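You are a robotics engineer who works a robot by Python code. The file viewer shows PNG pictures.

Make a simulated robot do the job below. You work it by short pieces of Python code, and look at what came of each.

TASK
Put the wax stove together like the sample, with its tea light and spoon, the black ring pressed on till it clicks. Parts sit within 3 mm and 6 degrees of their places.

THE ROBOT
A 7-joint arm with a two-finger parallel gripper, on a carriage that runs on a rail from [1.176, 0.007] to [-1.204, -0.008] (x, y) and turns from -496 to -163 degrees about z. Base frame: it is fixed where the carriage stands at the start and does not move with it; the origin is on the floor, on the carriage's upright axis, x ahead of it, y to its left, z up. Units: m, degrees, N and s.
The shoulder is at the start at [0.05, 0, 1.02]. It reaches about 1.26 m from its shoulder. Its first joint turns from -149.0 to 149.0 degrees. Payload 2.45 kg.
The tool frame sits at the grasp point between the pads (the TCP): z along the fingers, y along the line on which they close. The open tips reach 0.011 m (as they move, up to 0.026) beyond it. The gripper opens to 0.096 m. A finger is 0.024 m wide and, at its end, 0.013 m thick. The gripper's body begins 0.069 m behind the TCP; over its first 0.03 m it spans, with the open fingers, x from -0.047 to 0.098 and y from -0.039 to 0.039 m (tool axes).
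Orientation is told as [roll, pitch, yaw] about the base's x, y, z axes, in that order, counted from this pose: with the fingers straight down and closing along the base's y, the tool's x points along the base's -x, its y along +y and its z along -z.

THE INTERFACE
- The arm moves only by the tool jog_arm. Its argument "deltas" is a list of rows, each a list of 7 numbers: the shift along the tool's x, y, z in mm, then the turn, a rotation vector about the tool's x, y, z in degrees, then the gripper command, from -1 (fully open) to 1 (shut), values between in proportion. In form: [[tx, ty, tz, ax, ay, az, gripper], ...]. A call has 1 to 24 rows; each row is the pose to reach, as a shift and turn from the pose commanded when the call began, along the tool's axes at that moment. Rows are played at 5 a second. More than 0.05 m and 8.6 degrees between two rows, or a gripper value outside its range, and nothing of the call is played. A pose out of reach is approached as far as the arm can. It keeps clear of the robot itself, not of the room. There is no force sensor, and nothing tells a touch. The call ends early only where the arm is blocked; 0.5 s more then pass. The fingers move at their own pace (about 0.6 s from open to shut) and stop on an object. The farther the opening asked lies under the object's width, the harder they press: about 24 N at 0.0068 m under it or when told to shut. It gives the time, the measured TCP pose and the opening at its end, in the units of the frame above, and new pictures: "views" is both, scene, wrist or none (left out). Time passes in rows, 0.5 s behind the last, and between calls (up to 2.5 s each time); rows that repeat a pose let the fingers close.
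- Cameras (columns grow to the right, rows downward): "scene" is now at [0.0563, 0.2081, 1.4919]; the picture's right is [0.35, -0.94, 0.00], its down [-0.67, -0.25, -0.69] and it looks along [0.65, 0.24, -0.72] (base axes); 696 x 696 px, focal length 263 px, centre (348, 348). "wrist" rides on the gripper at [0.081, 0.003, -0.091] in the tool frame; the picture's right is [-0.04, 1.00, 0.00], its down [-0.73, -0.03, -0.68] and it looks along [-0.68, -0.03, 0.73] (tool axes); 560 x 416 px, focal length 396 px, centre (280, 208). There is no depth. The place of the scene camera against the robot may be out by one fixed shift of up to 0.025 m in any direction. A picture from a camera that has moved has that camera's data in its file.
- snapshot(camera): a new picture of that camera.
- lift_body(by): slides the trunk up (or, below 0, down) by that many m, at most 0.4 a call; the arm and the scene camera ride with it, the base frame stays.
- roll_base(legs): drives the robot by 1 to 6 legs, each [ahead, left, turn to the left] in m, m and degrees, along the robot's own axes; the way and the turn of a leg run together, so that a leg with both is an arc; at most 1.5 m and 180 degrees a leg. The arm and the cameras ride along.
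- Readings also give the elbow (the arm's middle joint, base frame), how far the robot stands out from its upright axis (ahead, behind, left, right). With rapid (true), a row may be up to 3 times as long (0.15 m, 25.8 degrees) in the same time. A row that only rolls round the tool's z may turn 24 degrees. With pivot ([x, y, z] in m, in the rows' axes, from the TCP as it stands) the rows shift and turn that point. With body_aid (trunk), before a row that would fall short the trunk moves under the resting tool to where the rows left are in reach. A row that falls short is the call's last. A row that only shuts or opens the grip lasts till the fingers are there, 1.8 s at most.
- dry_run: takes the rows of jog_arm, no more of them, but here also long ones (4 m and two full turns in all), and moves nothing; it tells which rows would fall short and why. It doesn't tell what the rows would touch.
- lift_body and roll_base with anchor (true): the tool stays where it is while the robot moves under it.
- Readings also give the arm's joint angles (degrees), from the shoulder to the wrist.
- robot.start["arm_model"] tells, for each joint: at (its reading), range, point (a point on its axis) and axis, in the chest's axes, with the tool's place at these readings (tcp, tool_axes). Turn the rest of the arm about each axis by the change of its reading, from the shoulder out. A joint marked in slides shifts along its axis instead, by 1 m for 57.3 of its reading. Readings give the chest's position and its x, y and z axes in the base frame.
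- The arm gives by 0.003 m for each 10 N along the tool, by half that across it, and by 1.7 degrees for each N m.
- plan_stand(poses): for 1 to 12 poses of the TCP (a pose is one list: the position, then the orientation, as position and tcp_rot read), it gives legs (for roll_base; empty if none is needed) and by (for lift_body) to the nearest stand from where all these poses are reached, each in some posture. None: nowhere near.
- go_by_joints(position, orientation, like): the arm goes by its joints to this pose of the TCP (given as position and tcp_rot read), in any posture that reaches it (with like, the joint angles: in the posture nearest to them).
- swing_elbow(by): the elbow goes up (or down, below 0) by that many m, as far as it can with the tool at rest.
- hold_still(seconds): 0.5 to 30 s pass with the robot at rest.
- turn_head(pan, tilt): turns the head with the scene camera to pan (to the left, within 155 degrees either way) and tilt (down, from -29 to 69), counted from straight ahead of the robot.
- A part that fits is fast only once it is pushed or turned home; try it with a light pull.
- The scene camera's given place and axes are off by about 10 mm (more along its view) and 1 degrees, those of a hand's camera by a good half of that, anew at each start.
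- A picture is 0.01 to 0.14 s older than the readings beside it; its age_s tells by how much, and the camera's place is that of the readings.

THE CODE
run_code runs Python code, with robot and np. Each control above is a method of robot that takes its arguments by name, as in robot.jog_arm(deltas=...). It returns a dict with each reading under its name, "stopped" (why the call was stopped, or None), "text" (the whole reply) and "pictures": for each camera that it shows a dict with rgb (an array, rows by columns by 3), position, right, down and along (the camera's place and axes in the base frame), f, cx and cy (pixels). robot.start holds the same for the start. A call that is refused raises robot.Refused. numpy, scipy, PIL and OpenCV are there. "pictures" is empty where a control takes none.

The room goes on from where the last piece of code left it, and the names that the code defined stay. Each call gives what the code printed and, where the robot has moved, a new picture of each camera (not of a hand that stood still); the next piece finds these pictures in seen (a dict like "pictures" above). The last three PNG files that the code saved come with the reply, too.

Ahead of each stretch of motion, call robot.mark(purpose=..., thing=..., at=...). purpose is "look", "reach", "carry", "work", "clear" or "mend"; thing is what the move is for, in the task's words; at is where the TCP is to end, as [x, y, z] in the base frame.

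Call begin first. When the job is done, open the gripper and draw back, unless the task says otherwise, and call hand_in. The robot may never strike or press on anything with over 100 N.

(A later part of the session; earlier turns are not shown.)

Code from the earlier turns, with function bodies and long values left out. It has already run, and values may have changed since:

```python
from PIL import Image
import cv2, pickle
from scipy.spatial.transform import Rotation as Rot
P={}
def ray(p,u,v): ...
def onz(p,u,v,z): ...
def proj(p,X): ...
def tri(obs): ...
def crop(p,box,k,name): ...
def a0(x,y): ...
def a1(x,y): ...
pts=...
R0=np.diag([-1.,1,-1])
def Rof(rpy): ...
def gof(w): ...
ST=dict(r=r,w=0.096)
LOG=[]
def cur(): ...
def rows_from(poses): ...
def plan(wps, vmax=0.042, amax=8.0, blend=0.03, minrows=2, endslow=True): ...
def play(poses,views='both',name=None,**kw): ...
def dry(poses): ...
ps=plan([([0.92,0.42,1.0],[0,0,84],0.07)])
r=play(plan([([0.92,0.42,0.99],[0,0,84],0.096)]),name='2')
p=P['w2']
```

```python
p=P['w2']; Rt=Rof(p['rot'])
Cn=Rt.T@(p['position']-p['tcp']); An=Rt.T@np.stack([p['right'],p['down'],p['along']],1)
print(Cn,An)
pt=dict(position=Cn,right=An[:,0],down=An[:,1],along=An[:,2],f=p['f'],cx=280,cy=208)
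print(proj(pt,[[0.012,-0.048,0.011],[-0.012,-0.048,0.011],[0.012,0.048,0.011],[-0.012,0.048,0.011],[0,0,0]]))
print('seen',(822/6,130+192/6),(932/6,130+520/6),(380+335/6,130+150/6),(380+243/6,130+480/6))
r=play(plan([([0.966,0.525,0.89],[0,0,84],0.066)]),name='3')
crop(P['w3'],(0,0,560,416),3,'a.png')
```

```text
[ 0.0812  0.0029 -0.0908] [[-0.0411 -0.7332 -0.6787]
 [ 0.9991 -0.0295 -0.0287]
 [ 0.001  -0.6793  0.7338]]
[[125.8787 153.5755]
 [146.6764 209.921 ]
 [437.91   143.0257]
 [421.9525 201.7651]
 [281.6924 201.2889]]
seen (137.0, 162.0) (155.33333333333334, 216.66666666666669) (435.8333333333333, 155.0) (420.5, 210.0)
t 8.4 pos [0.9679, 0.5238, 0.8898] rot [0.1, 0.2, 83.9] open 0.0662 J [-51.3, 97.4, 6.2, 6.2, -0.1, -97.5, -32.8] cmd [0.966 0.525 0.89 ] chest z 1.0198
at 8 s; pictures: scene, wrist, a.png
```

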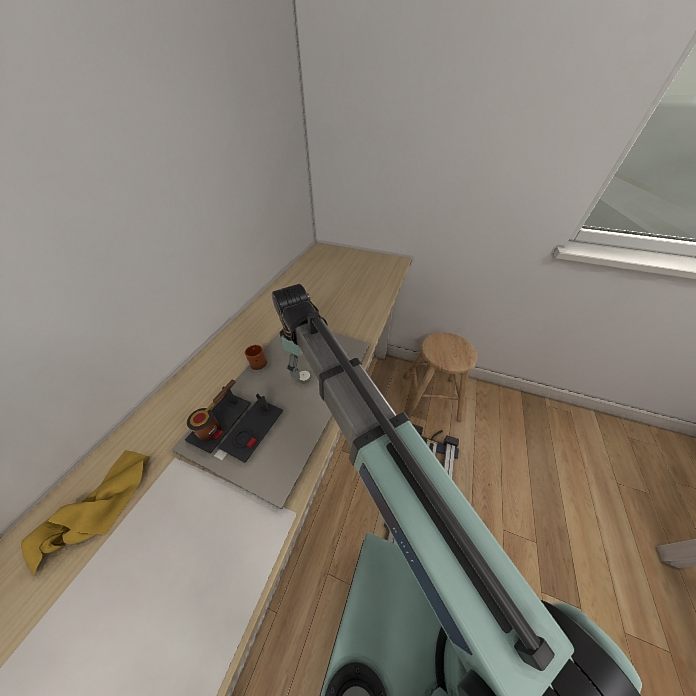

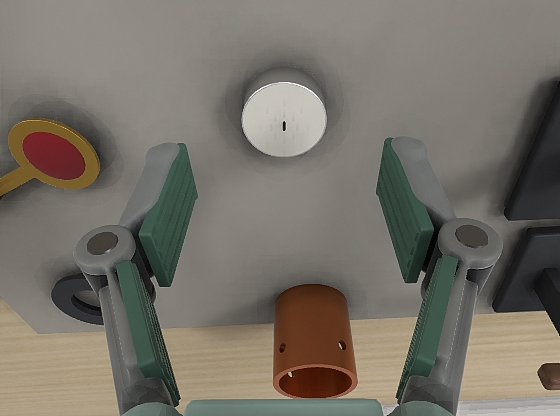

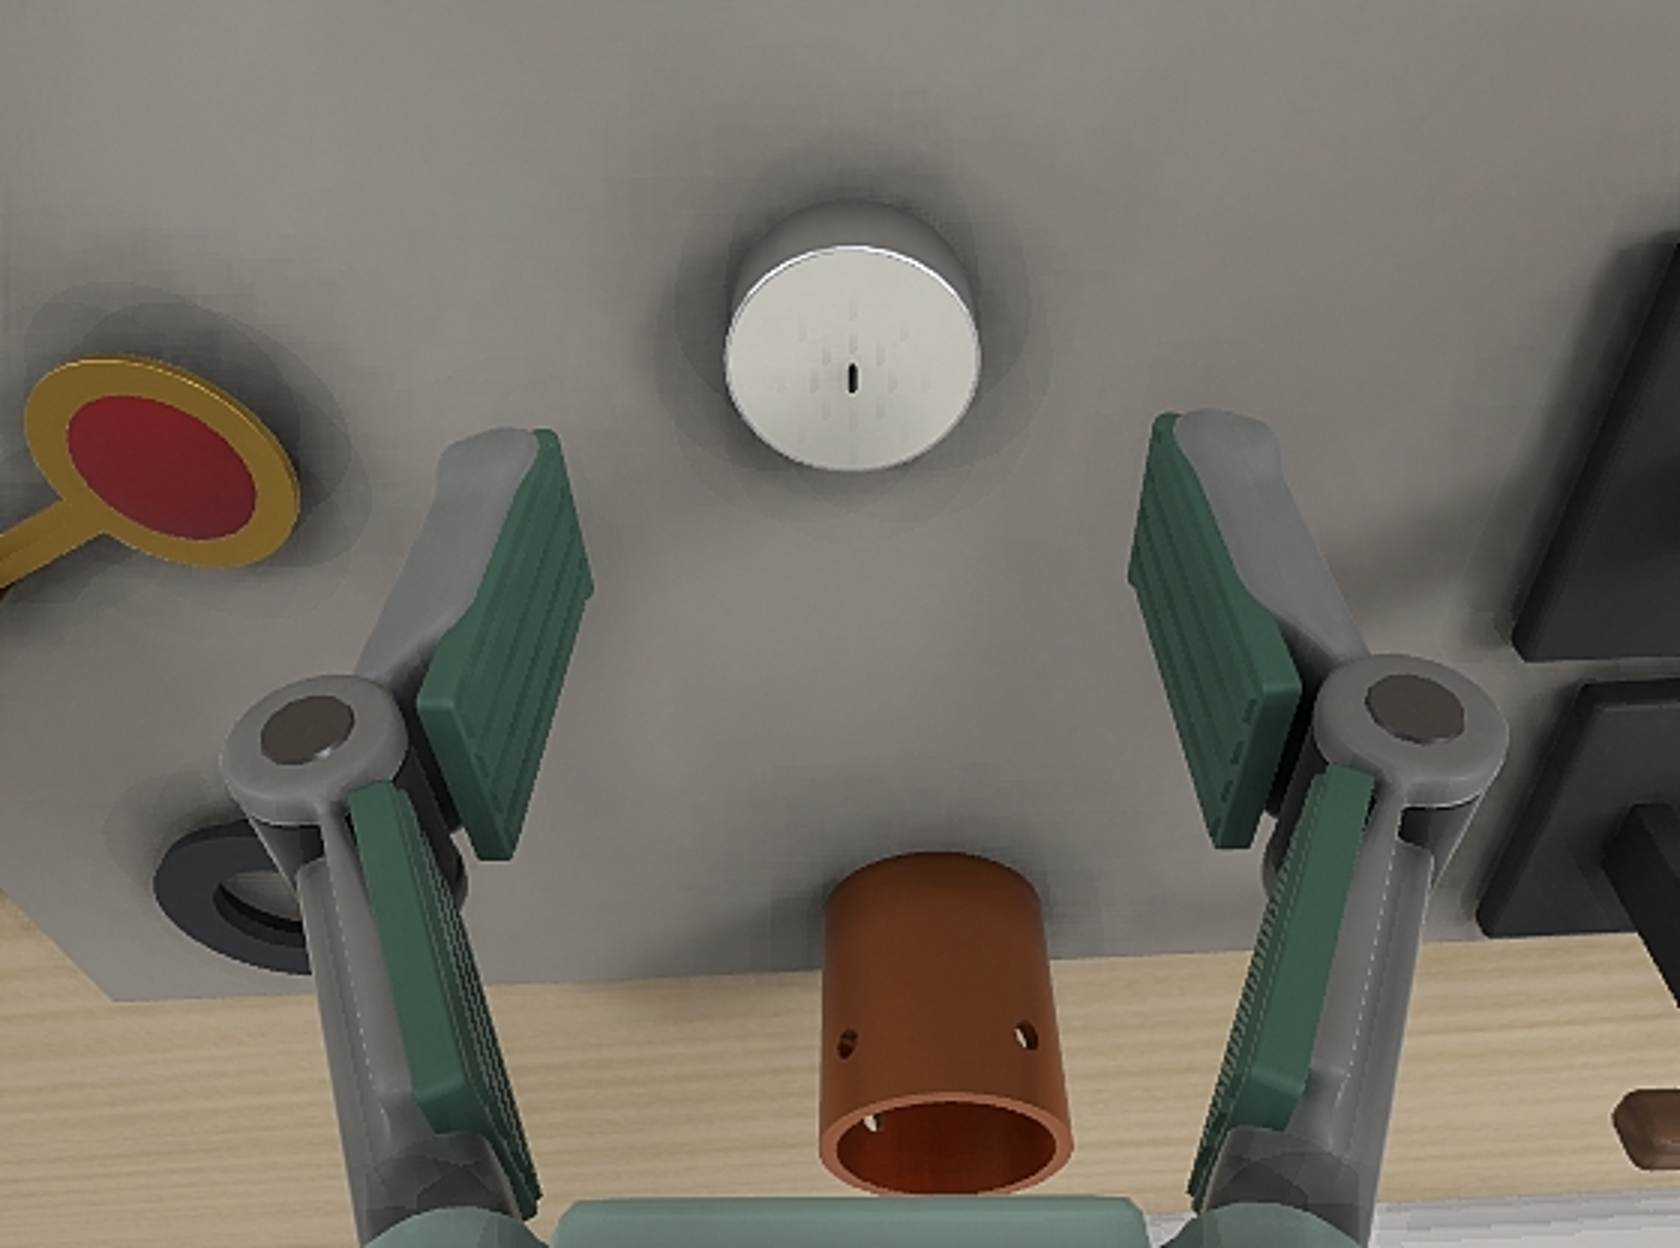

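```python
crop(P['s3'],(165,310,380,515),6,'a.png')
crop(P['s2'],(165,310,380,515),6,'b.png')
print(LOG[-1][1])
w2,w3=P['w2'],P['w3']
for n,(a,b) in dict(tea=((741,524),(852,358)),wicktop=((739,543),(852,392)),holeL=((760,927),(847,1043)),holeR=((873,921),(1026,1036)),holeB=((781,985),(872,1121)),
   sFL=((1190,858),(1478,925)),sFR=((1213,705),(1582,690)),cylnear=((823,952),(945,1092))).items():
    print(n,*tri([(w2,a[0]/3,a[1]/3),(w3,b[0]/3,b[1]/3)]))
```

```text
clock: 8.4
position: [0.9679, 0.5238, 0.8898]
tcp_rot: [0.1, 0.2, 83.9]
opening: 0.0662
joint angles: [-51.3, 97.4, 6.2, 6.2, -0.1, -97.5, -32.8]
elbow: [0.9054, 0.4495, 1.0939]
joints allow a turn about the tool's z of: [200.0, -140.0]
trunk travel left (down, up): [-0.525, 0.185]
robot x, y, heading: [0.4958, 0.0017, -0.2]
stands out: [0.89, 1.912, 0.575, 0.218]
chest position: [0.4969, 0.0016, 1.0198]
chest axes: [[1.0, -0.0031, 0.0], [0.0031, 1.0, 0.0], [0.0, 0.0, 1.0]]
head pan, tilt: [20.6, 46.1]
tea [0.9666 0.5311 0.8268] [array([-0.8, -0.5]), array([1.4, 1. ])]
wicktop [0.9671 0.5335 0.8321] [array([-0.6, -0.4]), array([1.1, 0.8])]
holeL [0.9924 0.6986 0.8434] [array([ 0.2, -0.2]), array([-0.3,  0.3])]
holeR [0.9513 0.6944 0.8473] [array([ 0.2, -0.3]), array([-0.3,  0.5])]
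holeB [0.9915 0.7358 0.8449] [array([ 0.2, -0.2]), array([-0.4,  0.3])]
sFL [0.8336 0.7253 0.8102] [array([ 0.1, -0.7]), array([-0.1,  1. ])]
sFR [0.8309 0.6386 0.8113] [array([-0.1, -1.1]), array([0.3, 1.8])]
cylnear [0.9698 0.6974 0.8568] [array([-0.4,  0.3]), array([ 0.5, -0.5])]
at 8 s; pictures: a.png, b.png
```

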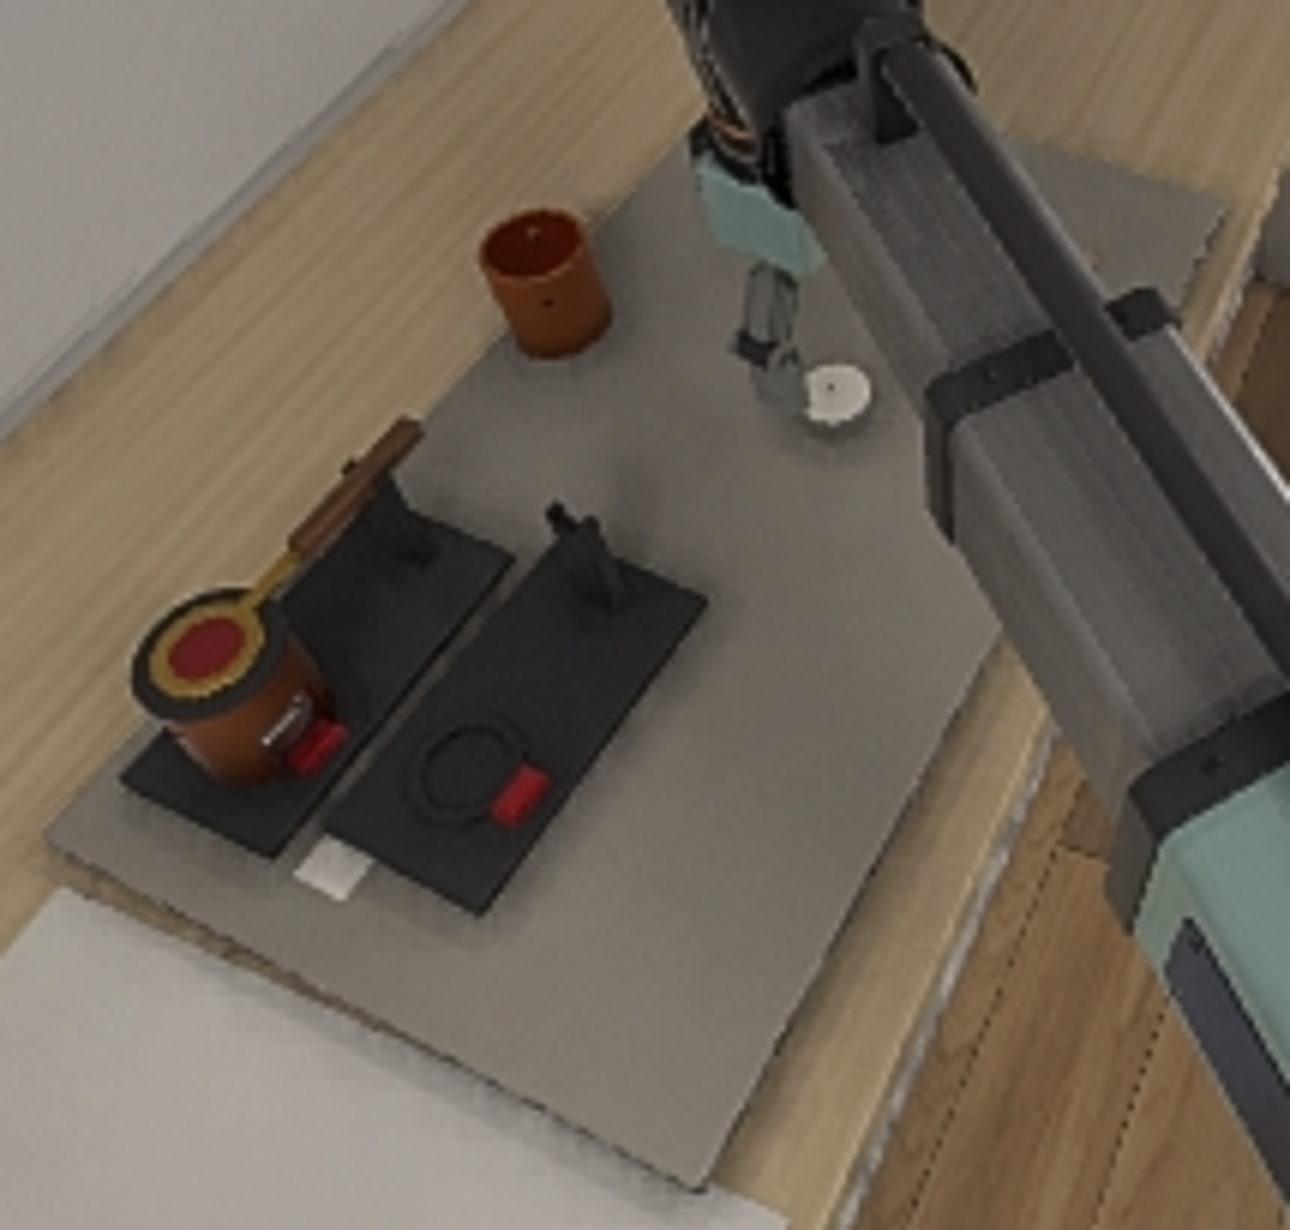

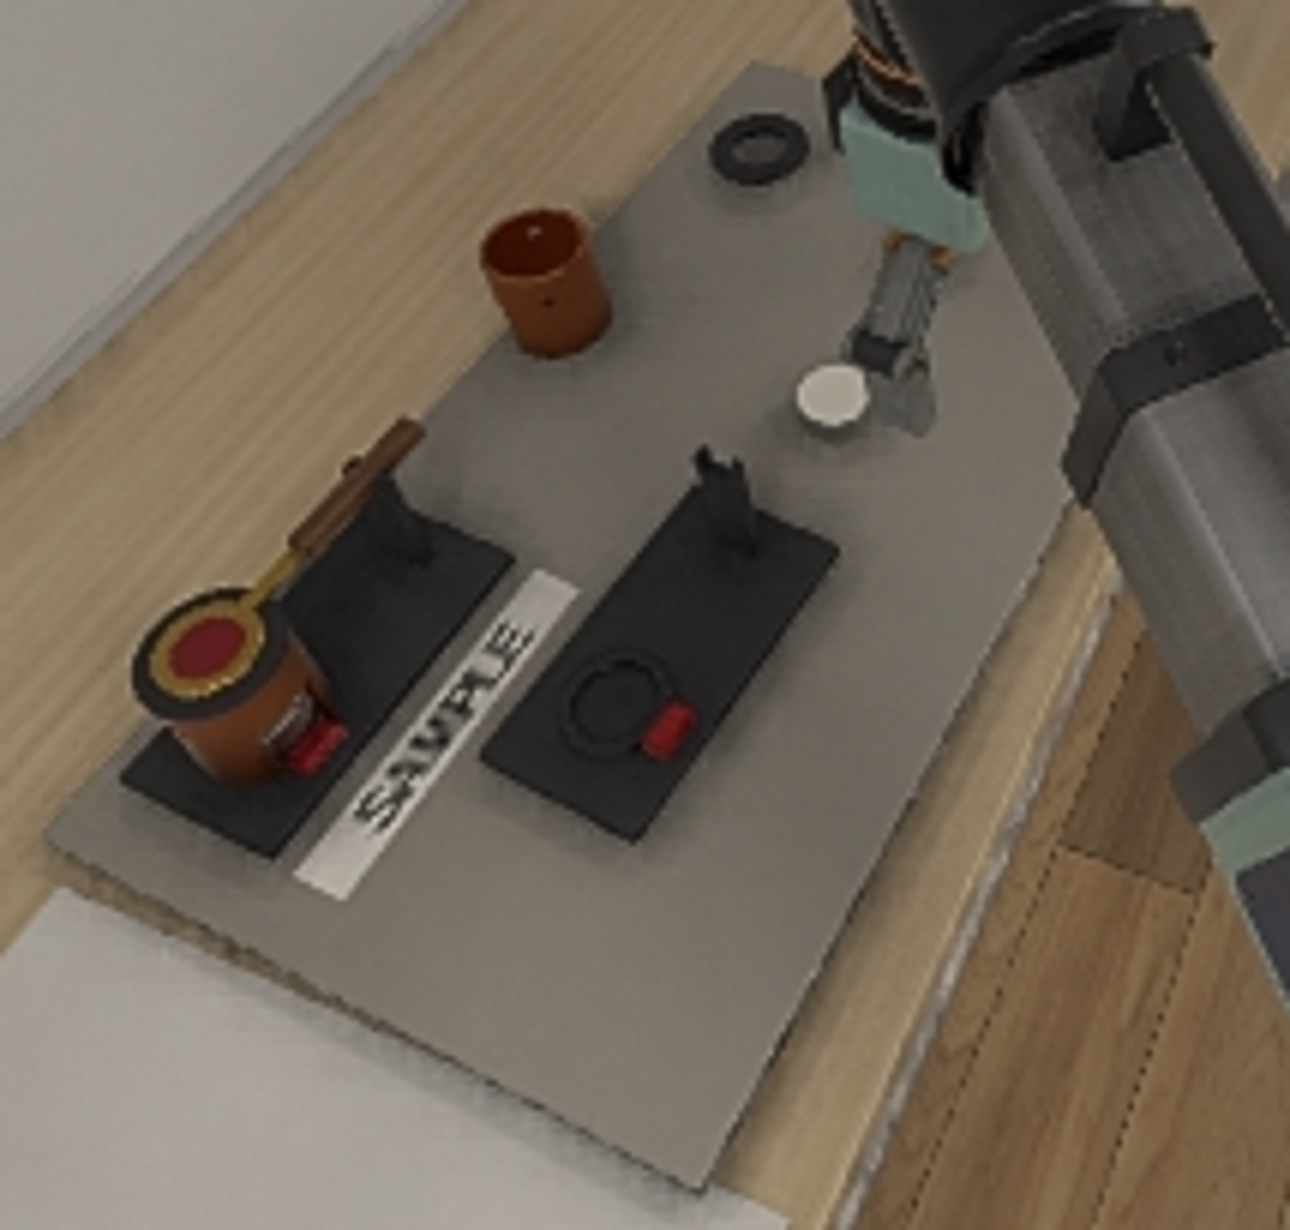

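```python
def gridcrop(p,box,k,name,step=10,gain=1.0,gamma=1.0,over=None):
    a=p['rgb'][box[1]:box[3],box[0]:box[2]].astype(np.float32)/255
    a=np.clip((a*gain)**gamma,0,1)*255
    a=cv2.resize(a,None,fx=k,fy=k,interpolation=cv2.INTER_CUBIC).clip(0,255).astype(np.uint8)
    a=np.ascontiguousarray(a)
    if step:
        for u in range((box[0]//step+1)*step,box[2],step):
            x=int((u-box[0])*k); cv2.line(a,(x,0),(x,8),(255,255,0),1); cv2.putText(a,str(u),(x-12,20),0,0.4,(255,255,0),1)
        for v in range((box[1]//step+1)*step,box[3],step):
            y=int((v-box[1])*k); cv2.line(a,(0,y),(8,y),(255,255,0),1); cv2.putText(a,str(v),(10,y+4),0,0.4,(255,255,0),1)
    if over is not None:
        for uv,col in over:
            for u,v in np.atleast_2d(uv):
                cv2.circle(a,(int(round((u-box[0])*k*16-8)),int(round((v-box[1])*k*16-8))),20,col,-1,cv2.LINE_AA,4)
    if name: Image.fromarray(a).save(name)
    return a
A=gridcrop(P['w3'],(120,130,210,300),8,None,gain=1.5);B=gridcrop(P['w3'],(365,130,455,300),8,None,gain=1.5)
Image.fromarray(np.hstack([A,B])).save('a.png')
A=gridcrop(P['w0'],(65,145,165,325),8,None,gain=1.5);B=gridcrop(P['w0'],(412,145,512,325),8,None,gain=1.5)
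Image.fromarray(np.hstack([A,B])).save('b.png')
gridcrop(P['w3'],(225,50,345,170),10,'c.png')
```

```text
at 8 s; pictures: a.png, b.png, c.png
```

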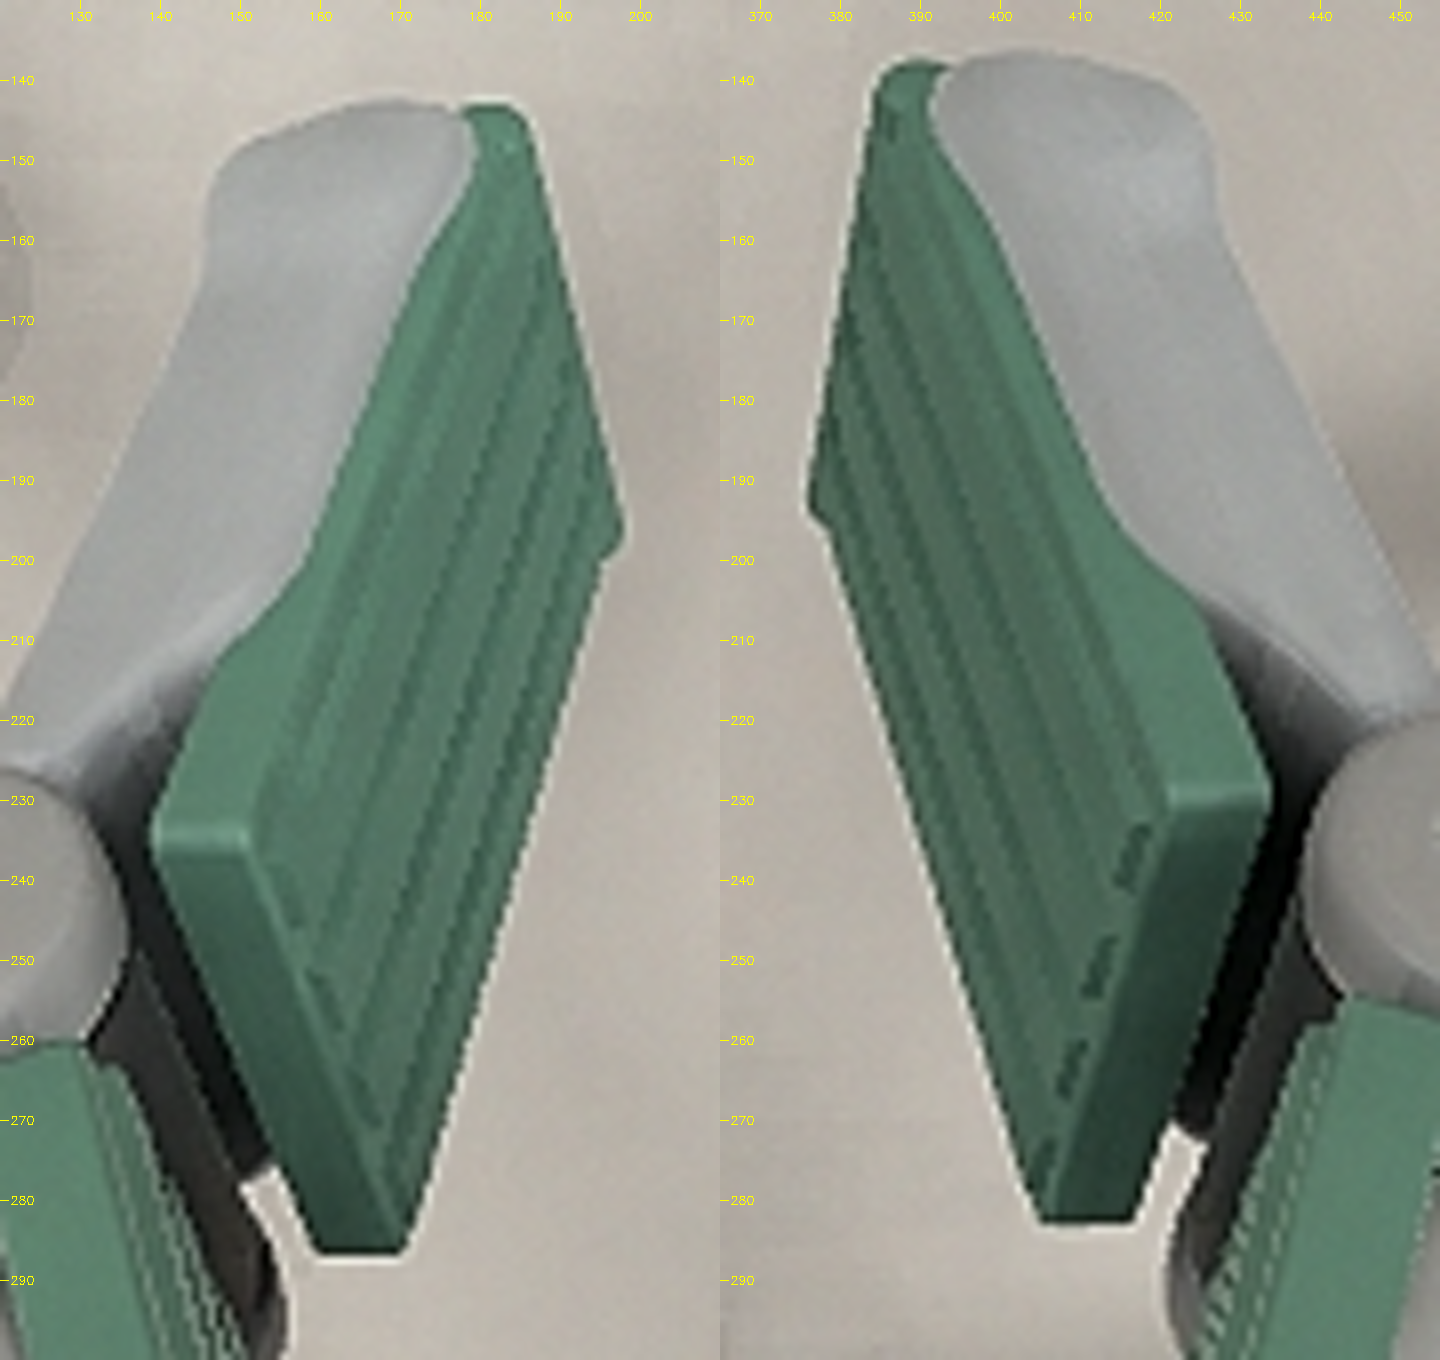

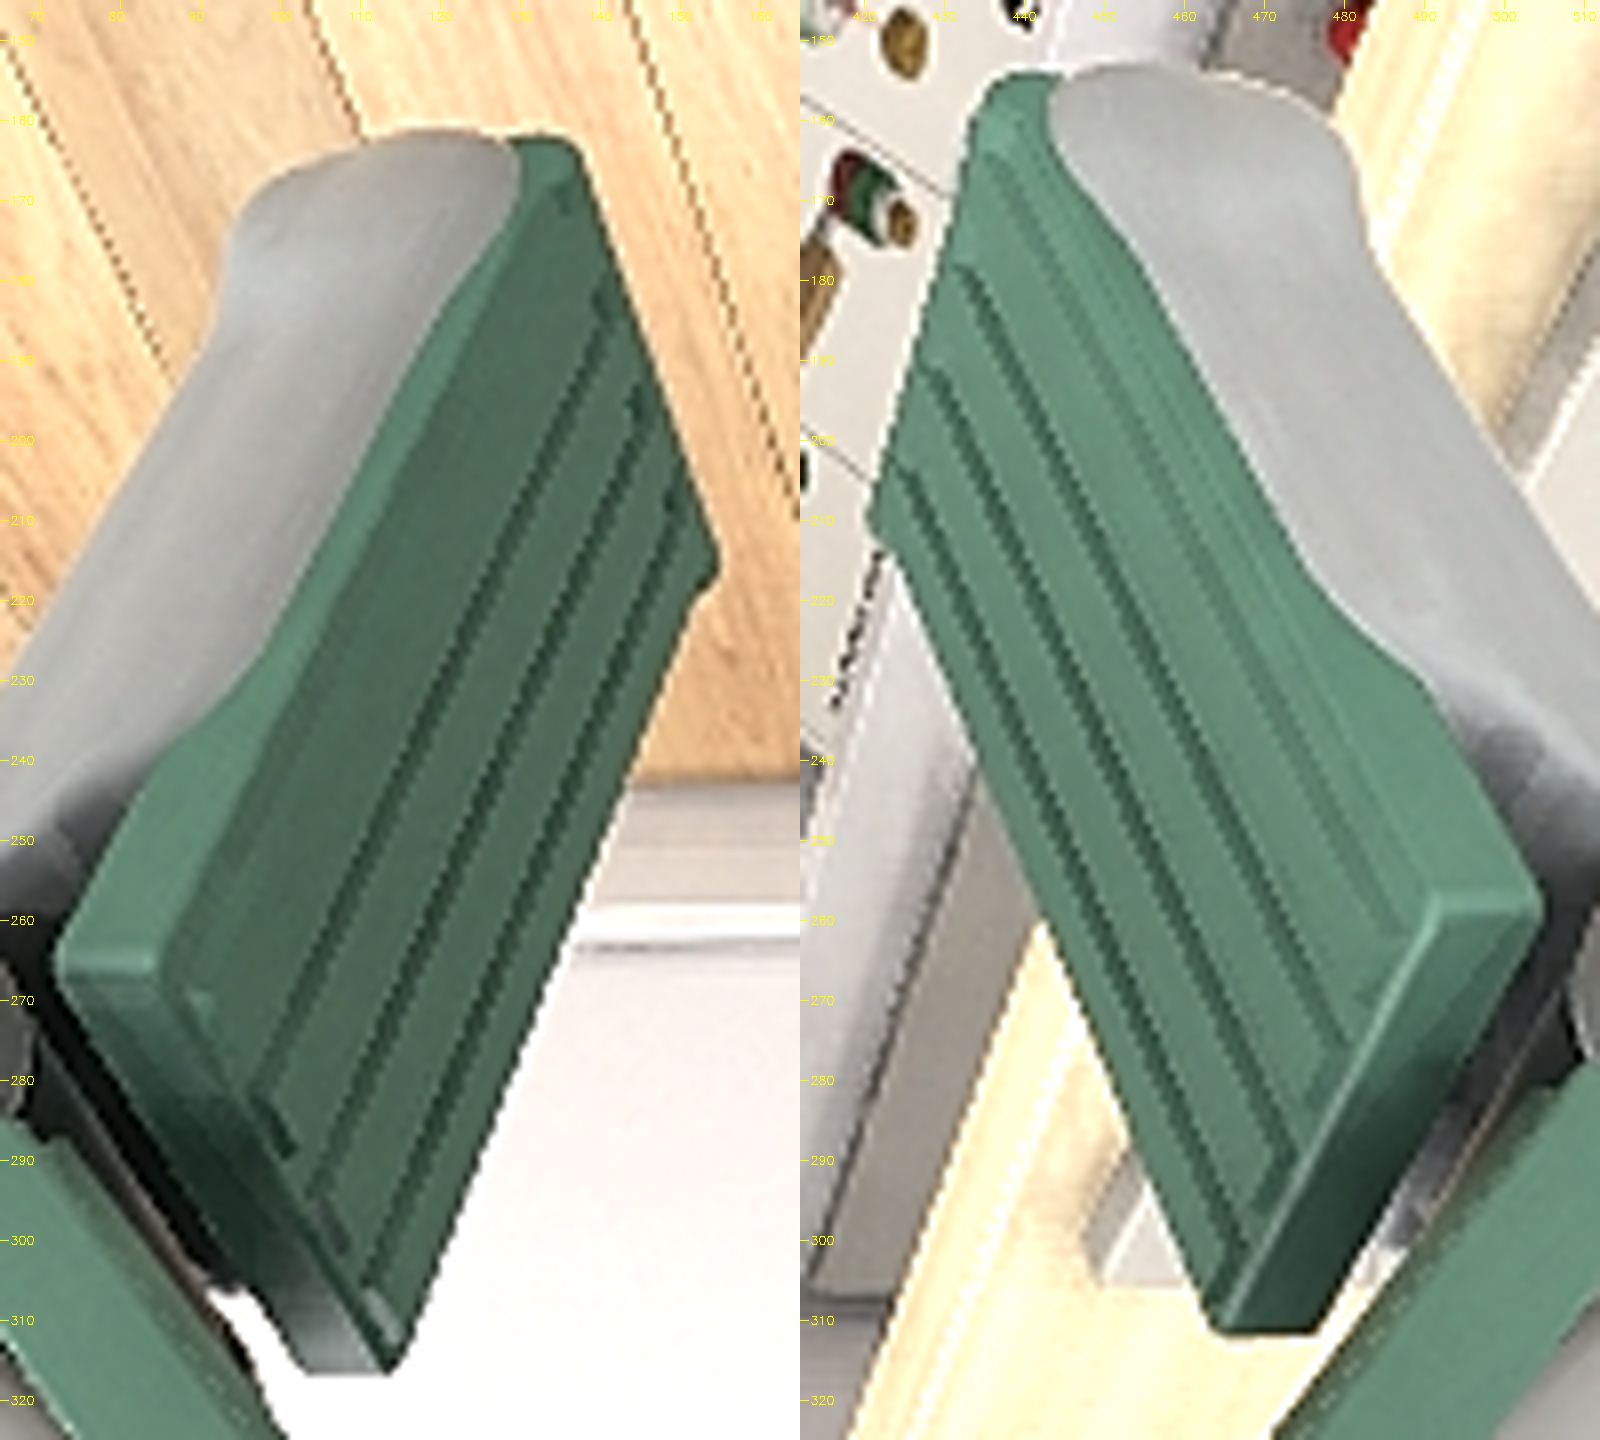

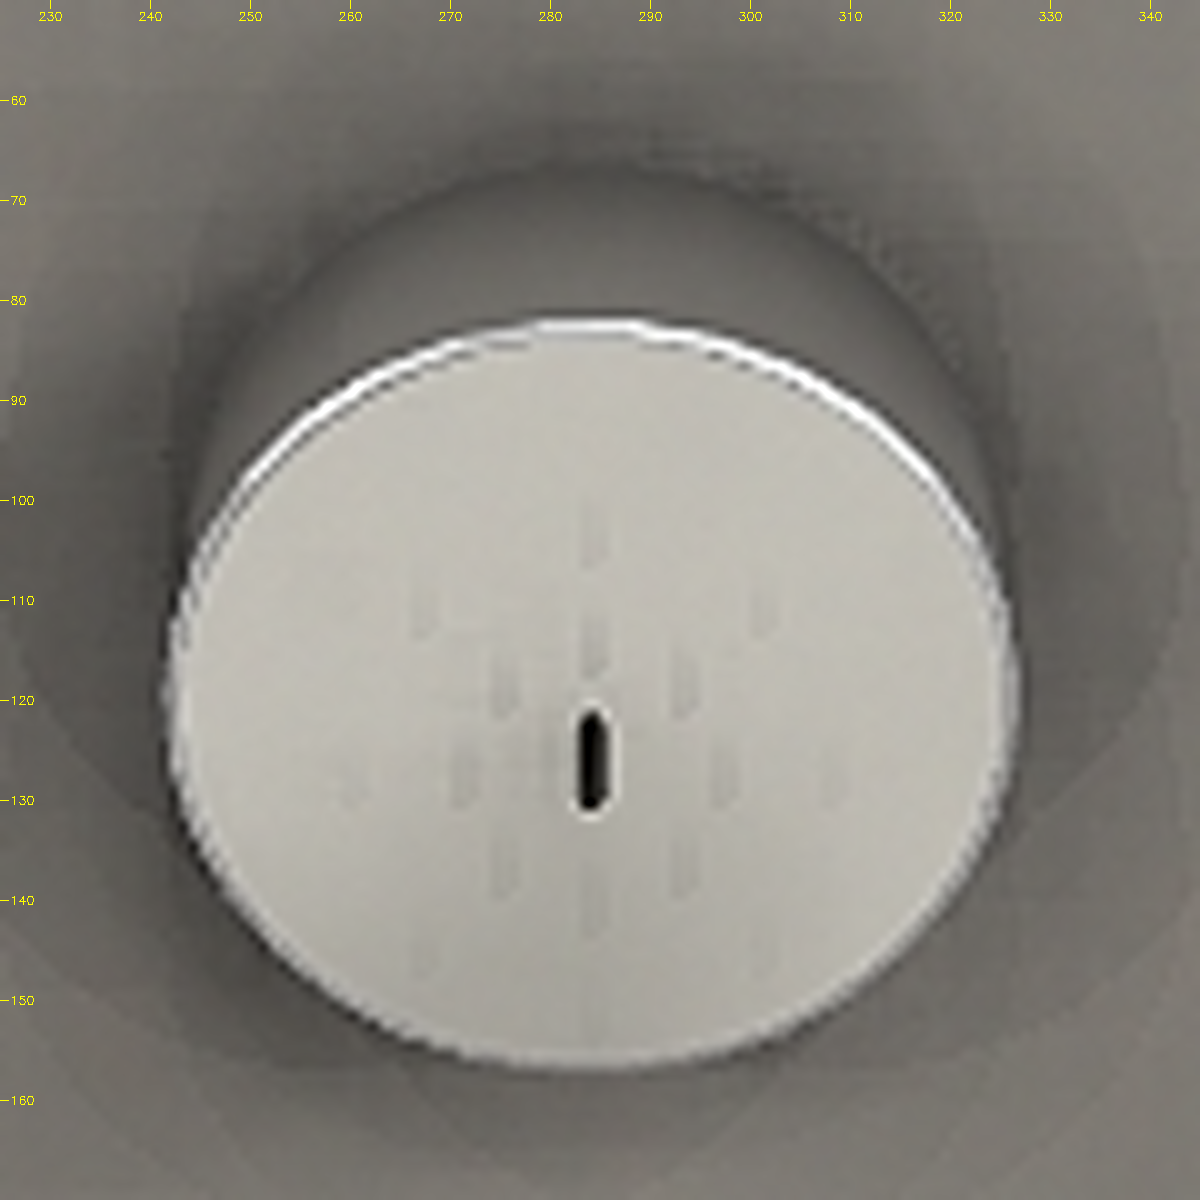

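```python
from scipy.optimize import least_squares
from scipy.ndimage import map_coordinates, gaussian_filter
# parameter store: name -> [value, prior mean, prior sigma]
V={}
def var(n,v,s=None): V[n]=[float(v),float(v),s]
def val(): return {k:v[0] for k,v in V.items()}
for i in range(3): var(f'ct{i}',0,0.005); var(f'cr{i}',0,0.6)
var('f',396.2,0.3)
def addview(n):
    for i in range(3): var(f'{n}t{i}',0,0.0004); var(f'{n}r{i}',0,0.08)
U,_,Vt=np.linalg.svd(An); An=U@Vt
def camtool(x):
    return Cn+np.array([x['ct0'],x['ct1'],x['ct2']]),Rot.from_rotvec([x['cr0'],x['cr1'],x['cr2']],degrees=True).as_matrix()@An
def toolpose(n,x):
    p=P[n]; t=p['tcp']+np.array([x.get(f'{n}t{i}',0) for i in range(3)])
    Rm=Rot.from_rotvec([x.get(f'{n}r{i}',0) for i in range(3)],degrees=True).as_matrix()@Rof(p['rot'])
    return t,Rm
def cam(n,x=None):
    x=x or val(); C,A=camtool(x)
    if n!='tool':
        t,Rm=toolpose(n,x); C=t+Rm@C; A=Rm@A
    return dict(position=C,right=A[:,0],down=A[:,1],along=A[:,2],f=x['f'],cx=280.,cy=208.)
def rays(c,uv):
    uv=np.atleast_2d(uv)
    return c['along']+np.outer((uv[:,0]-c['cx'])/c['f'],c['right'])+np.outer((uv[:,1]-c['cy'])/c['f'],c['down'])
def circ(cx,cy,z,rad,th): 
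    th=np.radians(th); return np.stack([cx+rad*np.cos(th),cy+rad*np.sin(th),np.full(len(th),z)],1)
def circres(c,uv,cx,cy,z,rad):
    d=rays(c,uv); X=c['position']+d*((z-c['position'][2])/d[:,2])[:,None]
    th=np.degrees(np.arctan2(X[:,1]-cy,X[:,0]-cx))
    a=proj(c,circ(cx,cy,z,rad,th)); b=proj(c,circ(cx,cy,z,rad,th+0.5)); t=b-a; t/=np.linalg.norm(t,axis=1)[:,None]
    return (uv-a)[:,0]*t[:,1]-(uv-a)[:,1]*t[:,0]
def lineres(c,uv,A,B):
    a,b=proj(c,np.array([A,B])); t=(b-a)/np.linalg.norm(b-a)
    return (uv-a)[:,0]*t[1]-(uv-a)[:,1]*t[0]
def snap(n,uv,nrm,w=3,sign=0,chan=None,minc=3,sm=0.5):
    img=P[n]['rgb'].astype(float); g=img.mean(2) if chan is None else img@np.array(chan)
    g=gaussian_filter(g,sm); s=np.arange(-w,w+.01,0.1); out=[]
    for q,nn in zip(uv,nrm):
        if not(2<q[0]<558 and 2<q[1]<414): continue
        t=np.array([-nn[1],nn[0]]); pr=0
        for o in (-1,0,1):
            L=q+np.outer(s,nn)+o*t; pr=pr+map_coordinates(g,[L[:,1]-.5,L[:,0]-.5],order=3,mode='nearest',prefilter=False)/3
        d=np.gradient(pr,0.1); d=np.abs(d) if sign==0 else d*sign
        i=np.argmax(d)
        if 0<i<len(s)-1 and d[i]>minc: out.append(q+s[i]*nn)
    return np.array(out).reshape(-1,2)
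def snapcirc(n,cx,cy,z,rad,th,c=None,**k):
    c=c or cam(n); th=np.array(th,float); a=proj(c,circ(cx,cy,z,rad,th)); b=proj(c,circ(cx,cy,z,rad,th+0.5)); o=proj(c,circ(cx,cy,z,rad*1.02,th))
    t=b-a; t/=np.linalg.norm(t,axis=1)[:,None]; nn=np.stack([t[:,1],-t[:,0]],1); nn*=np.sign(((o-a)*nn).sum(1))[:,None]
    return snap(n,a,nn,**k)
def snapline(n,a,b,N=15,**k):
    a=np.array(a,float);b=np.array(b,float);t=(b-a)/np.linalg.norm(b-a)
    return snap(n,np.linspace(a,b,N),np.tile([t[1],-t[0]],(N,1)),**k)
F={}
def solve(free=None,use=None,verbose=True):
    keys=list(V) if free is None else free; x0=val(); fs={k:f for k,f in F.items() if use is None or k in use}
    sc=np.array([V[k][2] or 0.001 for k in keys]); pk=[k for k in keys if V[k][2]]
    def fun(z):
        x=dict(x0); x.update({k:x0[k]+zz*s for k,zz,s in zip(keys,z,sc)})
        cc={}
        def C(n):
            if n not in cc: cc[n]=cam(n,x)
            return cc[n]
        return np.concatenate([np.ravel(f(x,C)) for f in fs.values()]+[[(x[k]-V[k][1])/V[k][2] for k in pk]])
    s=least_squares(fun,np.zeros(len(keys)),loss='soft_l1',f_scale=2.0,diff_step=None,max_nfev=40)
    sd=np.sqrt(np.diag(np.linalg.pinv(s.jac.T@s.jac)))*sc
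    for k,zz,q in zip(keys,s.x,sc): V[k][0]=x0[k]+zz*q
    x=val()
    if verbose:
        print({k:round(float(np.sqrt(np.mean(np.square(f(x,lambda n:cam(n,x)))))),2) for k,f in fs.items()})
        print(', '.join(f'{k}={x[k]:.4f}±{e:.4f}' for k,e in zip(keys,sd) if not(k[0]=='w' and k[1].isdigit())))
var('hw',0.0115,0.001);var('zt96',0.011,0.0004);var('zt66',0.02,0.005);var('padL',0.038,0.01);var('lip',0,0.0005);var('rooty',0.0005,0.001)
PAD={96:(0.0959,[(136.8,162.7),(155.3,215.7),(84.8,265.3),(114.2,316.7),(434.8,155.0),(420.3,210.3),(491.3,257.7),(463.7,311.5)]),
     66:(0.0662,[(185.3,143.5),(198.3,196.5),(151.0,235),(170.5,286.8),(384.7,138.5),(375.6,193.3),(421.0,229.7),(405.2,282.7)])}
def padf(x,C):
    out=[]
    for k,(w,uv) in PAD.items():
        zt=x[f'zt{k}'];X=[]
        for s in(-1,1):
            X+=[[x['hw'],s*(w/2+x['lip']),zt],[-x['hw'],s*(w/2+x['lip']),zt],[x['hw'],s*(w/2+x['rooty']),zt-x['padL']],[-x['hw'],s*(w/2+x['rooty']),zt-x['padL']]]
        out.append((proj(C('tool'),np.array(X))-uv)/0.7)
    return np.concatenate(out)
F['pad']=padf
solve()
addview('w2');addview('w3')
def addpoint(name,obs,sig=0.6):
    X,_=tri([(cam(n),u,v) for n,u,v in obs])
    for i in range(3): var(f'{name}{i}',X[i])
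    F[name]=lambda x,C:np.concatenate([(proj(C(n),[x[f'{name}{i}'] for i in range(3)])[0]-[u,v])/sig for n,u,v in obs])
for n,(a,b) in dict(wick=((739,543),(852,392)),holeL=((760,927),(847,1043)),holeR=((873,921),(1026,1036))).items():
    addpoint(n,[('w2',a[0]/3,a[1]/3),('w3',b[0]/3,b[1]/3)])
solve()
```

```text
{'pad': 0.79}
ct0=0.0092±0.0008, cr0=0.3153±0.1399, ct1=-0.0009±0.0005, cr1=-0.6425±0.3640, ct2=-0.0041±0.0013, cr2=-0.2940±0.1646, f=396.2245±0.3001, hw=0.0122±0.0001, zt96=0.0110±0.0004, zt66=0.0211±0.0005, padL=0.0429±0.0005, lip=0.0014±0.0004, rooty=0.0033±0.0004
{'pad': 0.82, 'wick': 0.46, 'holeL': 0.1, 'holeR': 0.09}
ct0=0.0087±0.0008, cr0=0.3688±0.1211, ct1=-0.0007±0.0004, cr1=-0.2159±0.2516, ct2=-0.0052±0.0011, cr2=-0.2196±0.1415, f=396.2138±0.2998, hw=0.0122±0.0001, zt96=0.0110±0.0004, zt66=0.0212±0.0005, padL=0.0433±0.0005, lip=0.0016±0.0004, rooty=0.0033±0.0004, wick0=0.9687±0.0007, wick1=0.5285±0.0027, wick2=0.8343±0.0041, holeL0=0.9919±0.0014, holeL1=0.6871±0.0076, holeL2=0.8524±0.0043, holeR0=0.9514±0.0008, holeR1=0.6850±0.0057, holeR2=0.8546±0.0032
at 8 s; pictures: none, as the robot has not moved
```

```python
def onzc(n,u,v,z): return onz(cam(n),u,v,z)
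def addcirc(key,n,uv,fn,sig=0.5):
    uv=np.array(uv,float); k=max(1,np.sqrt(len(uv)/10))
    F[key]=lambda x,C:circres(C(n),uv,*fn(x))/sig/k
    OV.setdefault(n,{})[key]=uv
OV={}
def ellpts(n,cx,cy,a,b,th,**k):
    th=np.radians(th); uv=np.stack([cx+a*np.cos(th),cy+b*np.sin(th)],1); nn=np.stack([np.cos(th)/a,np.sin(th)/b],1); nn/=np.linalg.norm(nn,axis=1)[:,None]
    return snap(n,uv,nn,**k)
var('Tx',0.968);var('Ty',0.527);var('Tz',0.829);var('Tr',0.019);var('mat',0.813)
Ttop=lambda x:(x['Tx'],x['Ty'],x['Tz'],x['Tr']); Tbot=lambda x:(x['Tx'],x['Ty'],x['mat'],x['Tr'])
addcirc('T3',"w3",ellpts('w3',284.2,119.3,42.6,37.7,np.arange(0,360,10),sign=-1),Ttop)
addcirc('T2',"w2",ellpts('w2',247,174.7,23.3,18.5,np.arange(0,360,10),sign=-1),Ttop)
addcirc('Tb3','w3',[(283,66.5),(270,68.8),(296,68.3),(260,74),(308,74.5)],Tbot,0.7)
addcirc('Tb2','w2',[(247,146)],Tbot,0.7)
var('Cx',0.972);var('Cy',0.71);var('Cz',0.868);var('Cr',0.026);var('Cri',0.023)
Ctop=lambda x:(x['Cx'],x['Cy'],x['Cz'],x['Cr']); Cin=lambda x:(x['Cx'],x['Cy'],x['Cz'],x['Cri']); Cbot=lambda x:(x['Cx'],x['Cy'],x['mat'],x['Cr'])
addcirc('Ci3','w3',ellpts('w3',315.6,382.7,36.8,15.5,np.r_[150:391:10],sign=1),Cin)
addcirc('Ci2','w2',ellpts('w2',274.4,331.3,23.2,12,np.r_[0:360:12],sign=1,w=2),Cin)
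addcirc('Co3','w3',ellpts('w3',315.4,382.5,42.3,18.5,np.r_[0:50:8,130:181:8],sign=-1,chan=[1,0,-1],w=2.5),Ctop)
addcirc('Co2','w2',ellpts('w2',274.4,331.2,26.8,14,np.r_[0:181:12],sign=1,chan=[0,1,0],w=2),Ctop)
addcirc('Cb3','w3',ellpts('w3',311,304,36,19.8,np.r_[200:341:10],sign=-1,chan=[1,0,-1]),Cbot)
addcirc('Cb2','w2',ellpts('w2',276,283,24,13.8,np.r_[200:341:10],sign=-1,chan=[1,0,-1]),Cbot)
solve()
def showov(n,box,k,name,extra=(),**kw):
    return gridcrop(P[n],box,k,name,over=[(uv,(0,255,0)) for uv in OV.get(n,{}).values()]+list(extra),**kw)
A=showov('w3',(230,55,370,410),4,None);B=showov('w2',(200,55,340,410),4,None)
Image.fromarray(np.hstack([A,B])).save('a.png')
```

```text
{'pad': 0.85, 'wick': 0.05, 'holeL': 0.07, 'holeR': 0.07, 'T3': 0.25, 'T2': 0.26, 'Tb3': 0.36, 'Tb2': 0.41, 'Ci3': 0.14, 'Ci2': 0.36, 'Co3': 1.39, 'Co2': 0.39, 'Cb3': 0.25, 'Cb2': 0.37}
ct0=0.0085±0.0008, cr0=0.4104±0.1031, ct1=-0.0005±0.0004, cr1=-0.0654±0.1871, ct2=-0.0056±0.0010, cr2=-0.1786±0.1275, f=396.2132±0.2996, hw=0.0122±0.0001, zt96=0.0110±0.0004, zt66=0.0212±0.0005, padL=0.0435±0.0004, lip=0.0016±0.0004, rooty=0.0033±0.0004, wick0=0.9689±0.0006, wick1=0.5289±0.0022, wick2=0.8332±0.0033, holeL0=0.9910±0.0012, holeL1=0.6807±0.0059, holeL2=0.8555±0.0035, holeR0=0.9515±0.0007, holeR1=0.6804±0.0046, holeR2=0.8567±0.0028, Tx=0.9688±0.0005, Ty=0.5282±0.0011, Tz=0.8272±0.0015, Tr=0.0193±0.0001, mat=0.8117±0.0016, Cx=0.9716±0.0007, Cy=0.7006±0.0020, Cz=0.8721±0.0014, Cr=0.0280±0.0002, Cri=0.0242±0.0002
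at 8 s; pictures: a.png
```

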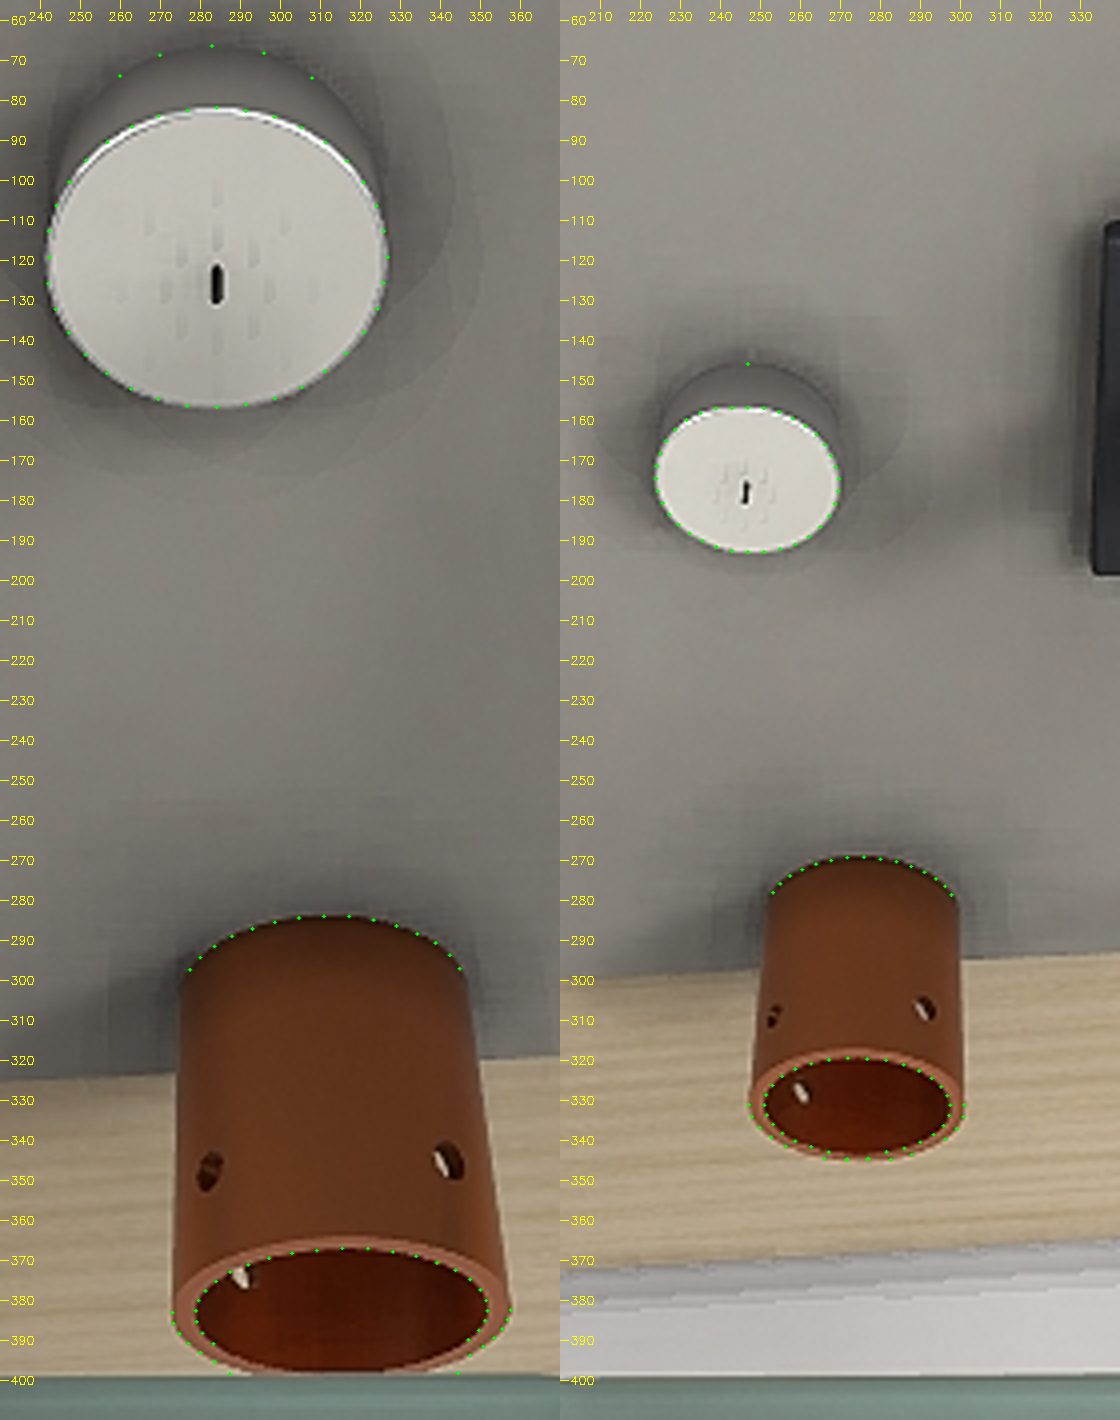

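```python
uv=OV['w3']['Co3']; addcirc('Co3','w3',uv[uv[:,1]<396],Ctop); solve(verbose=False)
gridcrop(P['w2'],(440,95,560,205),11,'a.png',gain=2.2)
gridcrop(P['w2'],(320,95,440,245),9,'b.png',gain=2.2)
```

```text
at 8 s; pictures: a.png, b.png
```

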